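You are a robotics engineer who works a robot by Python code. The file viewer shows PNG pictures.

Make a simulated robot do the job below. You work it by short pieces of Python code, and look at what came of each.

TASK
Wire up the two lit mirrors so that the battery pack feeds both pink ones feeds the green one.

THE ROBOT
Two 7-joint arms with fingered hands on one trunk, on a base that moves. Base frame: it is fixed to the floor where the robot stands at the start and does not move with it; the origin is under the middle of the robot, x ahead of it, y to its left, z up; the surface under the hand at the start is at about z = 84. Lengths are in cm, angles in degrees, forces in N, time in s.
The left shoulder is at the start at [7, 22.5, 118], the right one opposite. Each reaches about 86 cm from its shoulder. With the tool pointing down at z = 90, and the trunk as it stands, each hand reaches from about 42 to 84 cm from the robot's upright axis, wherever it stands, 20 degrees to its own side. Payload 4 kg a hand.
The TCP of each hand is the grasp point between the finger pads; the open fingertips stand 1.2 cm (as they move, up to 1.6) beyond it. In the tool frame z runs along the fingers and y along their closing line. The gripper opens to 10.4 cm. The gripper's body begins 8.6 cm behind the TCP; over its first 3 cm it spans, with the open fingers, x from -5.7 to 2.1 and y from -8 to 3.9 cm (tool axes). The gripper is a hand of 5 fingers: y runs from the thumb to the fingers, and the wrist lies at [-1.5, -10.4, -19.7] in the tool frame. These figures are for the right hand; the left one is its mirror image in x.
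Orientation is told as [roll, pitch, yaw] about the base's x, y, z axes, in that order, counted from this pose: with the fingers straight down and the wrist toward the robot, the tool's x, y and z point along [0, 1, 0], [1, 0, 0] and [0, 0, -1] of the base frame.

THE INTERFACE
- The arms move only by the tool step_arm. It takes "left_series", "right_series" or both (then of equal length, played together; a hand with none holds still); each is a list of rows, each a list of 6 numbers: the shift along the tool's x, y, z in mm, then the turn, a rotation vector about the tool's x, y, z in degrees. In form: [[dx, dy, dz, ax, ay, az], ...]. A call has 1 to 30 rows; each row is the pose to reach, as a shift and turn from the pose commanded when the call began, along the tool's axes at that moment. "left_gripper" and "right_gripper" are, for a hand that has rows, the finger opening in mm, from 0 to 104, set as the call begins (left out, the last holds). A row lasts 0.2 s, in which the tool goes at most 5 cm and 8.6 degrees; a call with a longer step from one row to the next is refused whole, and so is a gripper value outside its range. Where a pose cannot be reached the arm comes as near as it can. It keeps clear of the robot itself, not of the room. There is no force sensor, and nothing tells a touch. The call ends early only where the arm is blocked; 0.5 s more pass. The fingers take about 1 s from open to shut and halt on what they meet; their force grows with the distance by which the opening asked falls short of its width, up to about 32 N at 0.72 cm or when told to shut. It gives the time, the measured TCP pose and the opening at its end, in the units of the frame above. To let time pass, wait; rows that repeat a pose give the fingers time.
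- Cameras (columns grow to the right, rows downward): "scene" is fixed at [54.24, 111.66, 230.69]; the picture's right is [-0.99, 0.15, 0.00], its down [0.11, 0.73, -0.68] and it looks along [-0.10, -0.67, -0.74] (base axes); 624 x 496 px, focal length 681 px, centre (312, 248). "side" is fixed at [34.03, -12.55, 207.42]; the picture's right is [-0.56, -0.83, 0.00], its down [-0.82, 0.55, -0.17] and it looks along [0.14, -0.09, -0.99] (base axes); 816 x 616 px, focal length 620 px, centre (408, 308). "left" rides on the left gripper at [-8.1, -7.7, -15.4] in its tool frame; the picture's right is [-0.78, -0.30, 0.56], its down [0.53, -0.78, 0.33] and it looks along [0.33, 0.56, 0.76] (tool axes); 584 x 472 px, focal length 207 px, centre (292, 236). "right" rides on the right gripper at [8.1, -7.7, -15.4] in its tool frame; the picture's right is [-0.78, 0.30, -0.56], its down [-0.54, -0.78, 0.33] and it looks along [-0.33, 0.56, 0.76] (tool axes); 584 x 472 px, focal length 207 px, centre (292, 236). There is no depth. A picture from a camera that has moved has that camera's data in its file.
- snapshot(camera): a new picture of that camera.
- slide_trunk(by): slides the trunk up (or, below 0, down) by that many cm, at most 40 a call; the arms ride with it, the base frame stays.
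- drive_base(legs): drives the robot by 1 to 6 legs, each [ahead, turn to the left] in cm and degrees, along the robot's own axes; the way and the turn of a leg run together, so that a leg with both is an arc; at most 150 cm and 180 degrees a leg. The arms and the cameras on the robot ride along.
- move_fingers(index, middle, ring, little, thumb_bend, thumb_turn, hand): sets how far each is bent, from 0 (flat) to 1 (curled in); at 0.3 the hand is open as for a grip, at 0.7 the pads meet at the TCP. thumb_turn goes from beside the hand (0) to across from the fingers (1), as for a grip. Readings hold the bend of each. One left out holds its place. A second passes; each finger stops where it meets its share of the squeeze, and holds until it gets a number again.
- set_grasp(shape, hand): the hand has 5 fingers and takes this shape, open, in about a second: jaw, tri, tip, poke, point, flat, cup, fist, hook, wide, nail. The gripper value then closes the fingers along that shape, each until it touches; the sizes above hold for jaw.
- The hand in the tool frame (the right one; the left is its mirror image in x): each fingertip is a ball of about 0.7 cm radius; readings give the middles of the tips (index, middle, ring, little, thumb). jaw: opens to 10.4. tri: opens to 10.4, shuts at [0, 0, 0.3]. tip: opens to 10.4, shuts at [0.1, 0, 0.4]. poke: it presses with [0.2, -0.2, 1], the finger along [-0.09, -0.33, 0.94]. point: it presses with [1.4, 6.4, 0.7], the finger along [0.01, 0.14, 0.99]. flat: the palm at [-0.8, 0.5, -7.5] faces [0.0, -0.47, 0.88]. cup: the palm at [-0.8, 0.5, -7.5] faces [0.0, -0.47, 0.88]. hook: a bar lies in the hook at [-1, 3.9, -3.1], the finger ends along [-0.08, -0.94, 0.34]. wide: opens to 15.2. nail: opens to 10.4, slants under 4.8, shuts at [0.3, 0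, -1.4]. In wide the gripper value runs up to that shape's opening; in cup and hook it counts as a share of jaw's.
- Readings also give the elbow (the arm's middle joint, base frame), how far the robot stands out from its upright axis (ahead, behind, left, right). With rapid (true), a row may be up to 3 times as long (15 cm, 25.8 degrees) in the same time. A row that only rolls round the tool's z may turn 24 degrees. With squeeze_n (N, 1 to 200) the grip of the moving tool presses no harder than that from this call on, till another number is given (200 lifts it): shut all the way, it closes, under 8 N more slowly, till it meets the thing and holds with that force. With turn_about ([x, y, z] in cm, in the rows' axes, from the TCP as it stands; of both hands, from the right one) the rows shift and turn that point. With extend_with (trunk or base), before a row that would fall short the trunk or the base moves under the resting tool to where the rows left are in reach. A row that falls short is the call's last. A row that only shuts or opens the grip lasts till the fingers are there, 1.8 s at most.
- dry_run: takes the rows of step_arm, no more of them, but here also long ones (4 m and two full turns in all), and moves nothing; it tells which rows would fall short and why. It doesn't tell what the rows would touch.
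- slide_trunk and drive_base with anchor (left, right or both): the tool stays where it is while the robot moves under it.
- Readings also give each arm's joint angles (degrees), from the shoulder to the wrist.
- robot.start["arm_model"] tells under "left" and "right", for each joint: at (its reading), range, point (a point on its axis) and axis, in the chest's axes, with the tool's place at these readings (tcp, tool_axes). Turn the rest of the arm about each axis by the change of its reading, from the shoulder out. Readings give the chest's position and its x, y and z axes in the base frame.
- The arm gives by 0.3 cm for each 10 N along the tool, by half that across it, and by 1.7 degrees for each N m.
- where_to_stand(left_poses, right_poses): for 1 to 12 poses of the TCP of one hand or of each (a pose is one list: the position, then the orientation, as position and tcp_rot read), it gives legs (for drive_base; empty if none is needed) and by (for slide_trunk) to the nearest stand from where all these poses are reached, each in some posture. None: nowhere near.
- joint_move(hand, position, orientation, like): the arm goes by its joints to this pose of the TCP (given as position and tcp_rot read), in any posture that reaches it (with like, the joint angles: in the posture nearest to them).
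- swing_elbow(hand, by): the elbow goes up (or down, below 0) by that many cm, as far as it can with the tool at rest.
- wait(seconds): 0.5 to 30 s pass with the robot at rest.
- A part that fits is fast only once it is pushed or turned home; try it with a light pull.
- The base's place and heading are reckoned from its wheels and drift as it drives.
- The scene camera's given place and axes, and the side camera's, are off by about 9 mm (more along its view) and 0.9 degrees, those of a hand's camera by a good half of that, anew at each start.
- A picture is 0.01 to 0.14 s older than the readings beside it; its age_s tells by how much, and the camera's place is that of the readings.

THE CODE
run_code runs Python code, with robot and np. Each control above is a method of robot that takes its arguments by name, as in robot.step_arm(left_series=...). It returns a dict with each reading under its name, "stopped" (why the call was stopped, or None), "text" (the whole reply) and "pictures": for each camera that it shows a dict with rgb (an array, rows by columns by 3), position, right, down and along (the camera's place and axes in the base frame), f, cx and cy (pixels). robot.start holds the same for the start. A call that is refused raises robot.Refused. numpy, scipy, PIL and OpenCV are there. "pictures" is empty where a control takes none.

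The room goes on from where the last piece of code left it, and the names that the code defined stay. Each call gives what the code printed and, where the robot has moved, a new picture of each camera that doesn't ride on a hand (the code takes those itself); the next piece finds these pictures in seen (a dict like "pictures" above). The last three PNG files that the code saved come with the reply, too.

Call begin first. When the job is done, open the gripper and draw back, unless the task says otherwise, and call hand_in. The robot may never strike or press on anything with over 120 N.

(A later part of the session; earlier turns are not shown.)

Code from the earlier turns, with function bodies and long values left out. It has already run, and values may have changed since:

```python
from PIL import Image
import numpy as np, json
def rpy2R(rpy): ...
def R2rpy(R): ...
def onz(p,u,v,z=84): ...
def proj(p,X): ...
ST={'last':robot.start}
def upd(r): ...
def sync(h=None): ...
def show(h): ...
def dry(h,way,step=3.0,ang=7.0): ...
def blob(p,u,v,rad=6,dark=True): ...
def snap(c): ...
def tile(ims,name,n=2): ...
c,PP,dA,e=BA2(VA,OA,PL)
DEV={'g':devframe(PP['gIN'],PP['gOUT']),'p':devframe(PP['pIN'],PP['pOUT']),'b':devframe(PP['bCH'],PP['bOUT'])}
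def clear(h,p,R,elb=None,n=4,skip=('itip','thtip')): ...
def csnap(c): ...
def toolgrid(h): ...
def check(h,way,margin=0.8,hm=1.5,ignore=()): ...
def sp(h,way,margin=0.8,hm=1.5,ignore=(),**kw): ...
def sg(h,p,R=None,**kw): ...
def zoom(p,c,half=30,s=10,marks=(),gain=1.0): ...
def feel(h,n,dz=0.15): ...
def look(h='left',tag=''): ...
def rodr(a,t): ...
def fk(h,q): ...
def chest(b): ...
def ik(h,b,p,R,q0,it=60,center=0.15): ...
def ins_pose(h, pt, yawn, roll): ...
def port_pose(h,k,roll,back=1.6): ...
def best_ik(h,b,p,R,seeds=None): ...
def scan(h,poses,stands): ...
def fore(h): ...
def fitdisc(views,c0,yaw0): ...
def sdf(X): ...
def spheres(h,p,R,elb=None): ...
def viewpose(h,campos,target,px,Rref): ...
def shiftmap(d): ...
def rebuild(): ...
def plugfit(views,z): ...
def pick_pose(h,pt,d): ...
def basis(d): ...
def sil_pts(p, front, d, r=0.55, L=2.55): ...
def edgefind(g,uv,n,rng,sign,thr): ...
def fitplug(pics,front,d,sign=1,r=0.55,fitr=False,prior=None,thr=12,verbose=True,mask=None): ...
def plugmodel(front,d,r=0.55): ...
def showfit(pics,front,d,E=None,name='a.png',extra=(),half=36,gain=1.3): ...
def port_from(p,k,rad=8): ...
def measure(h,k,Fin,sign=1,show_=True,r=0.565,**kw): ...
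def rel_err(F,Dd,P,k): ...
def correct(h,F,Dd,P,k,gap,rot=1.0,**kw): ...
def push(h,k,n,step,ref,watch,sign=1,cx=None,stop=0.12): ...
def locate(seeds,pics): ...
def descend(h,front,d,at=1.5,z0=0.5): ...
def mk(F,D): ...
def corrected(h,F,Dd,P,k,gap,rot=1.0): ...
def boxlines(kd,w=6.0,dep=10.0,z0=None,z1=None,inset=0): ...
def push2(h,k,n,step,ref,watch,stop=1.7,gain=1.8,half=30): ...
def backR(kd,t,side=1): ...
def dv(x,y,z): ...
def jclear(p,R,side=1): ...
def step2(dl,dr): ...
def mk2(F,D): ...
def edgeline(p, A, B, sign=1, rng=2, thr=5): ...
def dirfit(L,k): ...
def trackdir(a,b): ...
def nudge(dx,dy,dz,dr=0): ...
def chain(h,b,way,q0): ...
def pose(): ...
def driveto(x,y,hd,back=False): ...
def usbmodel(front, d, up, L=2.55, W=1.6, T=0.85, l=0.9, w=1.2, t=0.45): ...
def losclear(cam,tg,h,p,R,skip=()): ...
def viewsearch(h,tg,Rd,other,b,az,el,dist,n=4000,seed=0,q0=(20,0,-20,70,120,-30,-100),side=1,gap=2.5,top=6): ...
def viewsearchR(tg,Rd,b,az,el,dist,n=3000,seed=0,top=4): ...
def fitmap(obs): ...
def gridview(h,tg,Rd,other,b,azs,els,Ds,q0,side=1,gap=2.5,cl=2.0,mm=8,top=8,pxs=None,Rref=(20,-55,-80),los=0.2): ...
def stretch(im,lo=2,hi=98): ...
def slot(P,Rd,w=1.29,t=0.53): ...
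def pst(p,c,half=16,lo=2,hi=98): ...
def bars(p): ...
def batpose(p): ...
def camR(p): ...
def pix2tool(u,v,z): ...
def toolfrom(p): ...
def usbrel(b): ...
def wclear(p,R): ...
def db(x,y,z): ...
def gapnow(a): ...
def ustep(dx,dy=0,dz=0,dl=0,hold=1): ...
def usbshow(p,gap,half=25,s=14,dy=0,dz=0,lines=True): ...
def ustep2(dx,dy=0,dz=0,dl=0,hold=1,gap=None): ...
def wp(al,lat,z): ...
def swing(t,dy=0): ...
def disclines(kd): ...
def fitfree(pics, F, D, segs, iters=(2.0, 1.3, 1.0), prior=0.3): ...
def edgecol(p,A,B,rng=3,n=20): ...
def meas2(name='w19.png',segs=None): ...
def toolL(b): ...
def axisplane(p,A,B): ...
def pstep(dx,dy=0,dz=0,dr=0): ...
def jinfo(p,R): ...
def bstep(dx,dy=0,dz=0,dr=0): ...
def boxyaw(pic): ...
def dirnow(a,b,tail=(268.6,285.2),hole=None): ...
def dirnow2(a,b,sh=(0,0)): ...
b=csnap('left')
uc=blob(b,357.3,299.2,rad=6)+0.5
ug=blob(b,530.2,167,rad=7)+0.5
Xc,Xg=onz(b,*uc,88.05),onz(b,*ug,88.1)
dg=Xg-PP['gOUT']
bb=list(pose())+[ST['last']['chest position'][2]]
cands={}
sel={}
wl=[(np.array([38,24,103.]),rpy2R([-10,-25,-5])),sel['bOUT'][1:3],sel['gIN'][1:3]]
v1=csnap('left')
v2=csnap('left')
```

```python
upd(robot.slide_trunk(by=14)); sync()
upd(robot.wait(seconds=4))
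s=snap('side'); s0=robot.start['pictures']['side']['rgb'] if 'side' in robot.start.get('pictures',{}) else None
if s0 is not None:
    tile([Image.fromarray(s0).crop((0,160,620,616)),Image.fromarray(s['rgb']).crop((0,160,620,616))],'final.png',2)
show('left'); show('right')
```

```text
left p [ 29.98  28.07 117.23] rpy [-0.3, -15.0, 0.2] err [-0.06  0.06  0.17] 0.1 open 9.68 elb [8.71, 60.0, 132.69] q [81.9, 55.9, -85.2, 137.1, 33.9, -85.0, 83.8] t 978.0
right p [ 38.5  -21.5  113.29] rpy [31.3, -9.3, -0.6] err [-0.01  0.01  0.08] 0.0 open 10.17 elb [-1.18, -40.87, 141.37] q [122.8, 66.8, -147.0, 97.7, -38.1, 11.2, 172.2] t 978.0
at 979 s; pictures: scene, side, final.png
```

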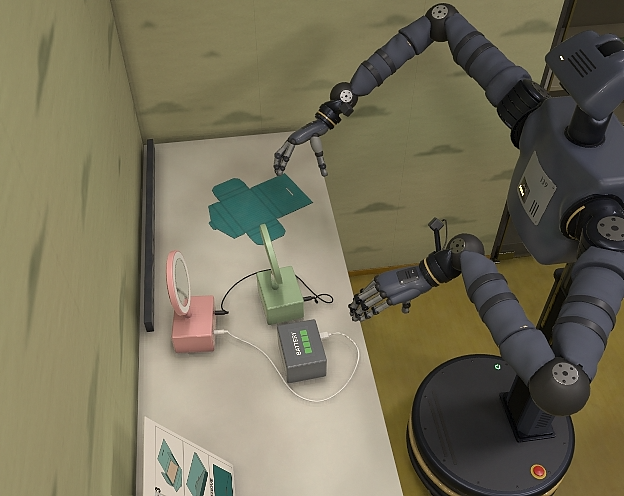

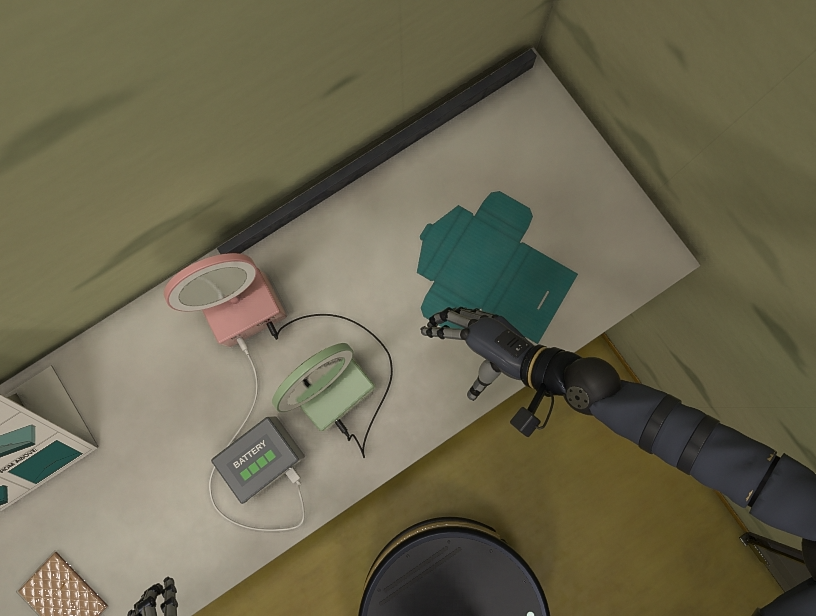

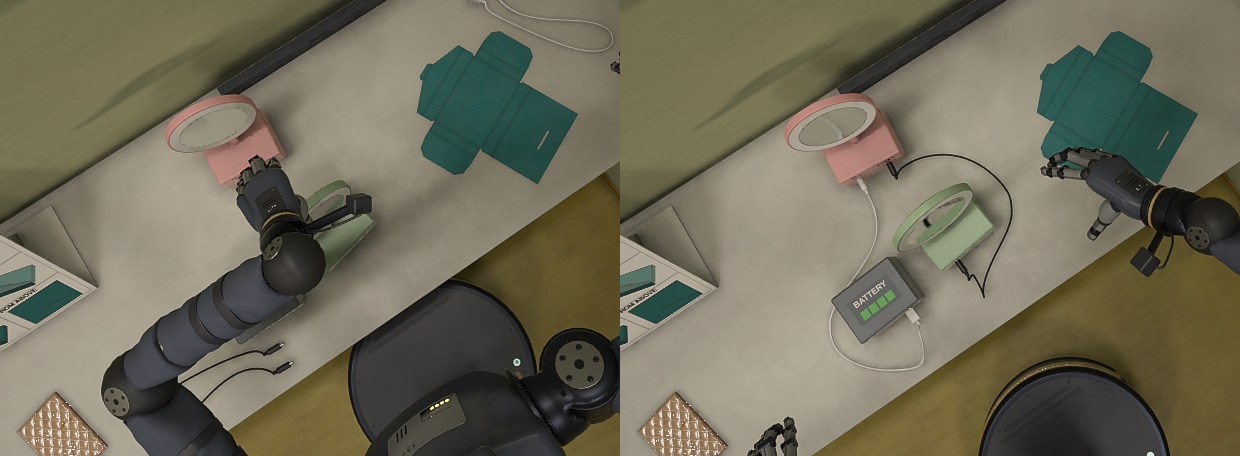

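Request:
hand_in()

```text
Handed in.
```

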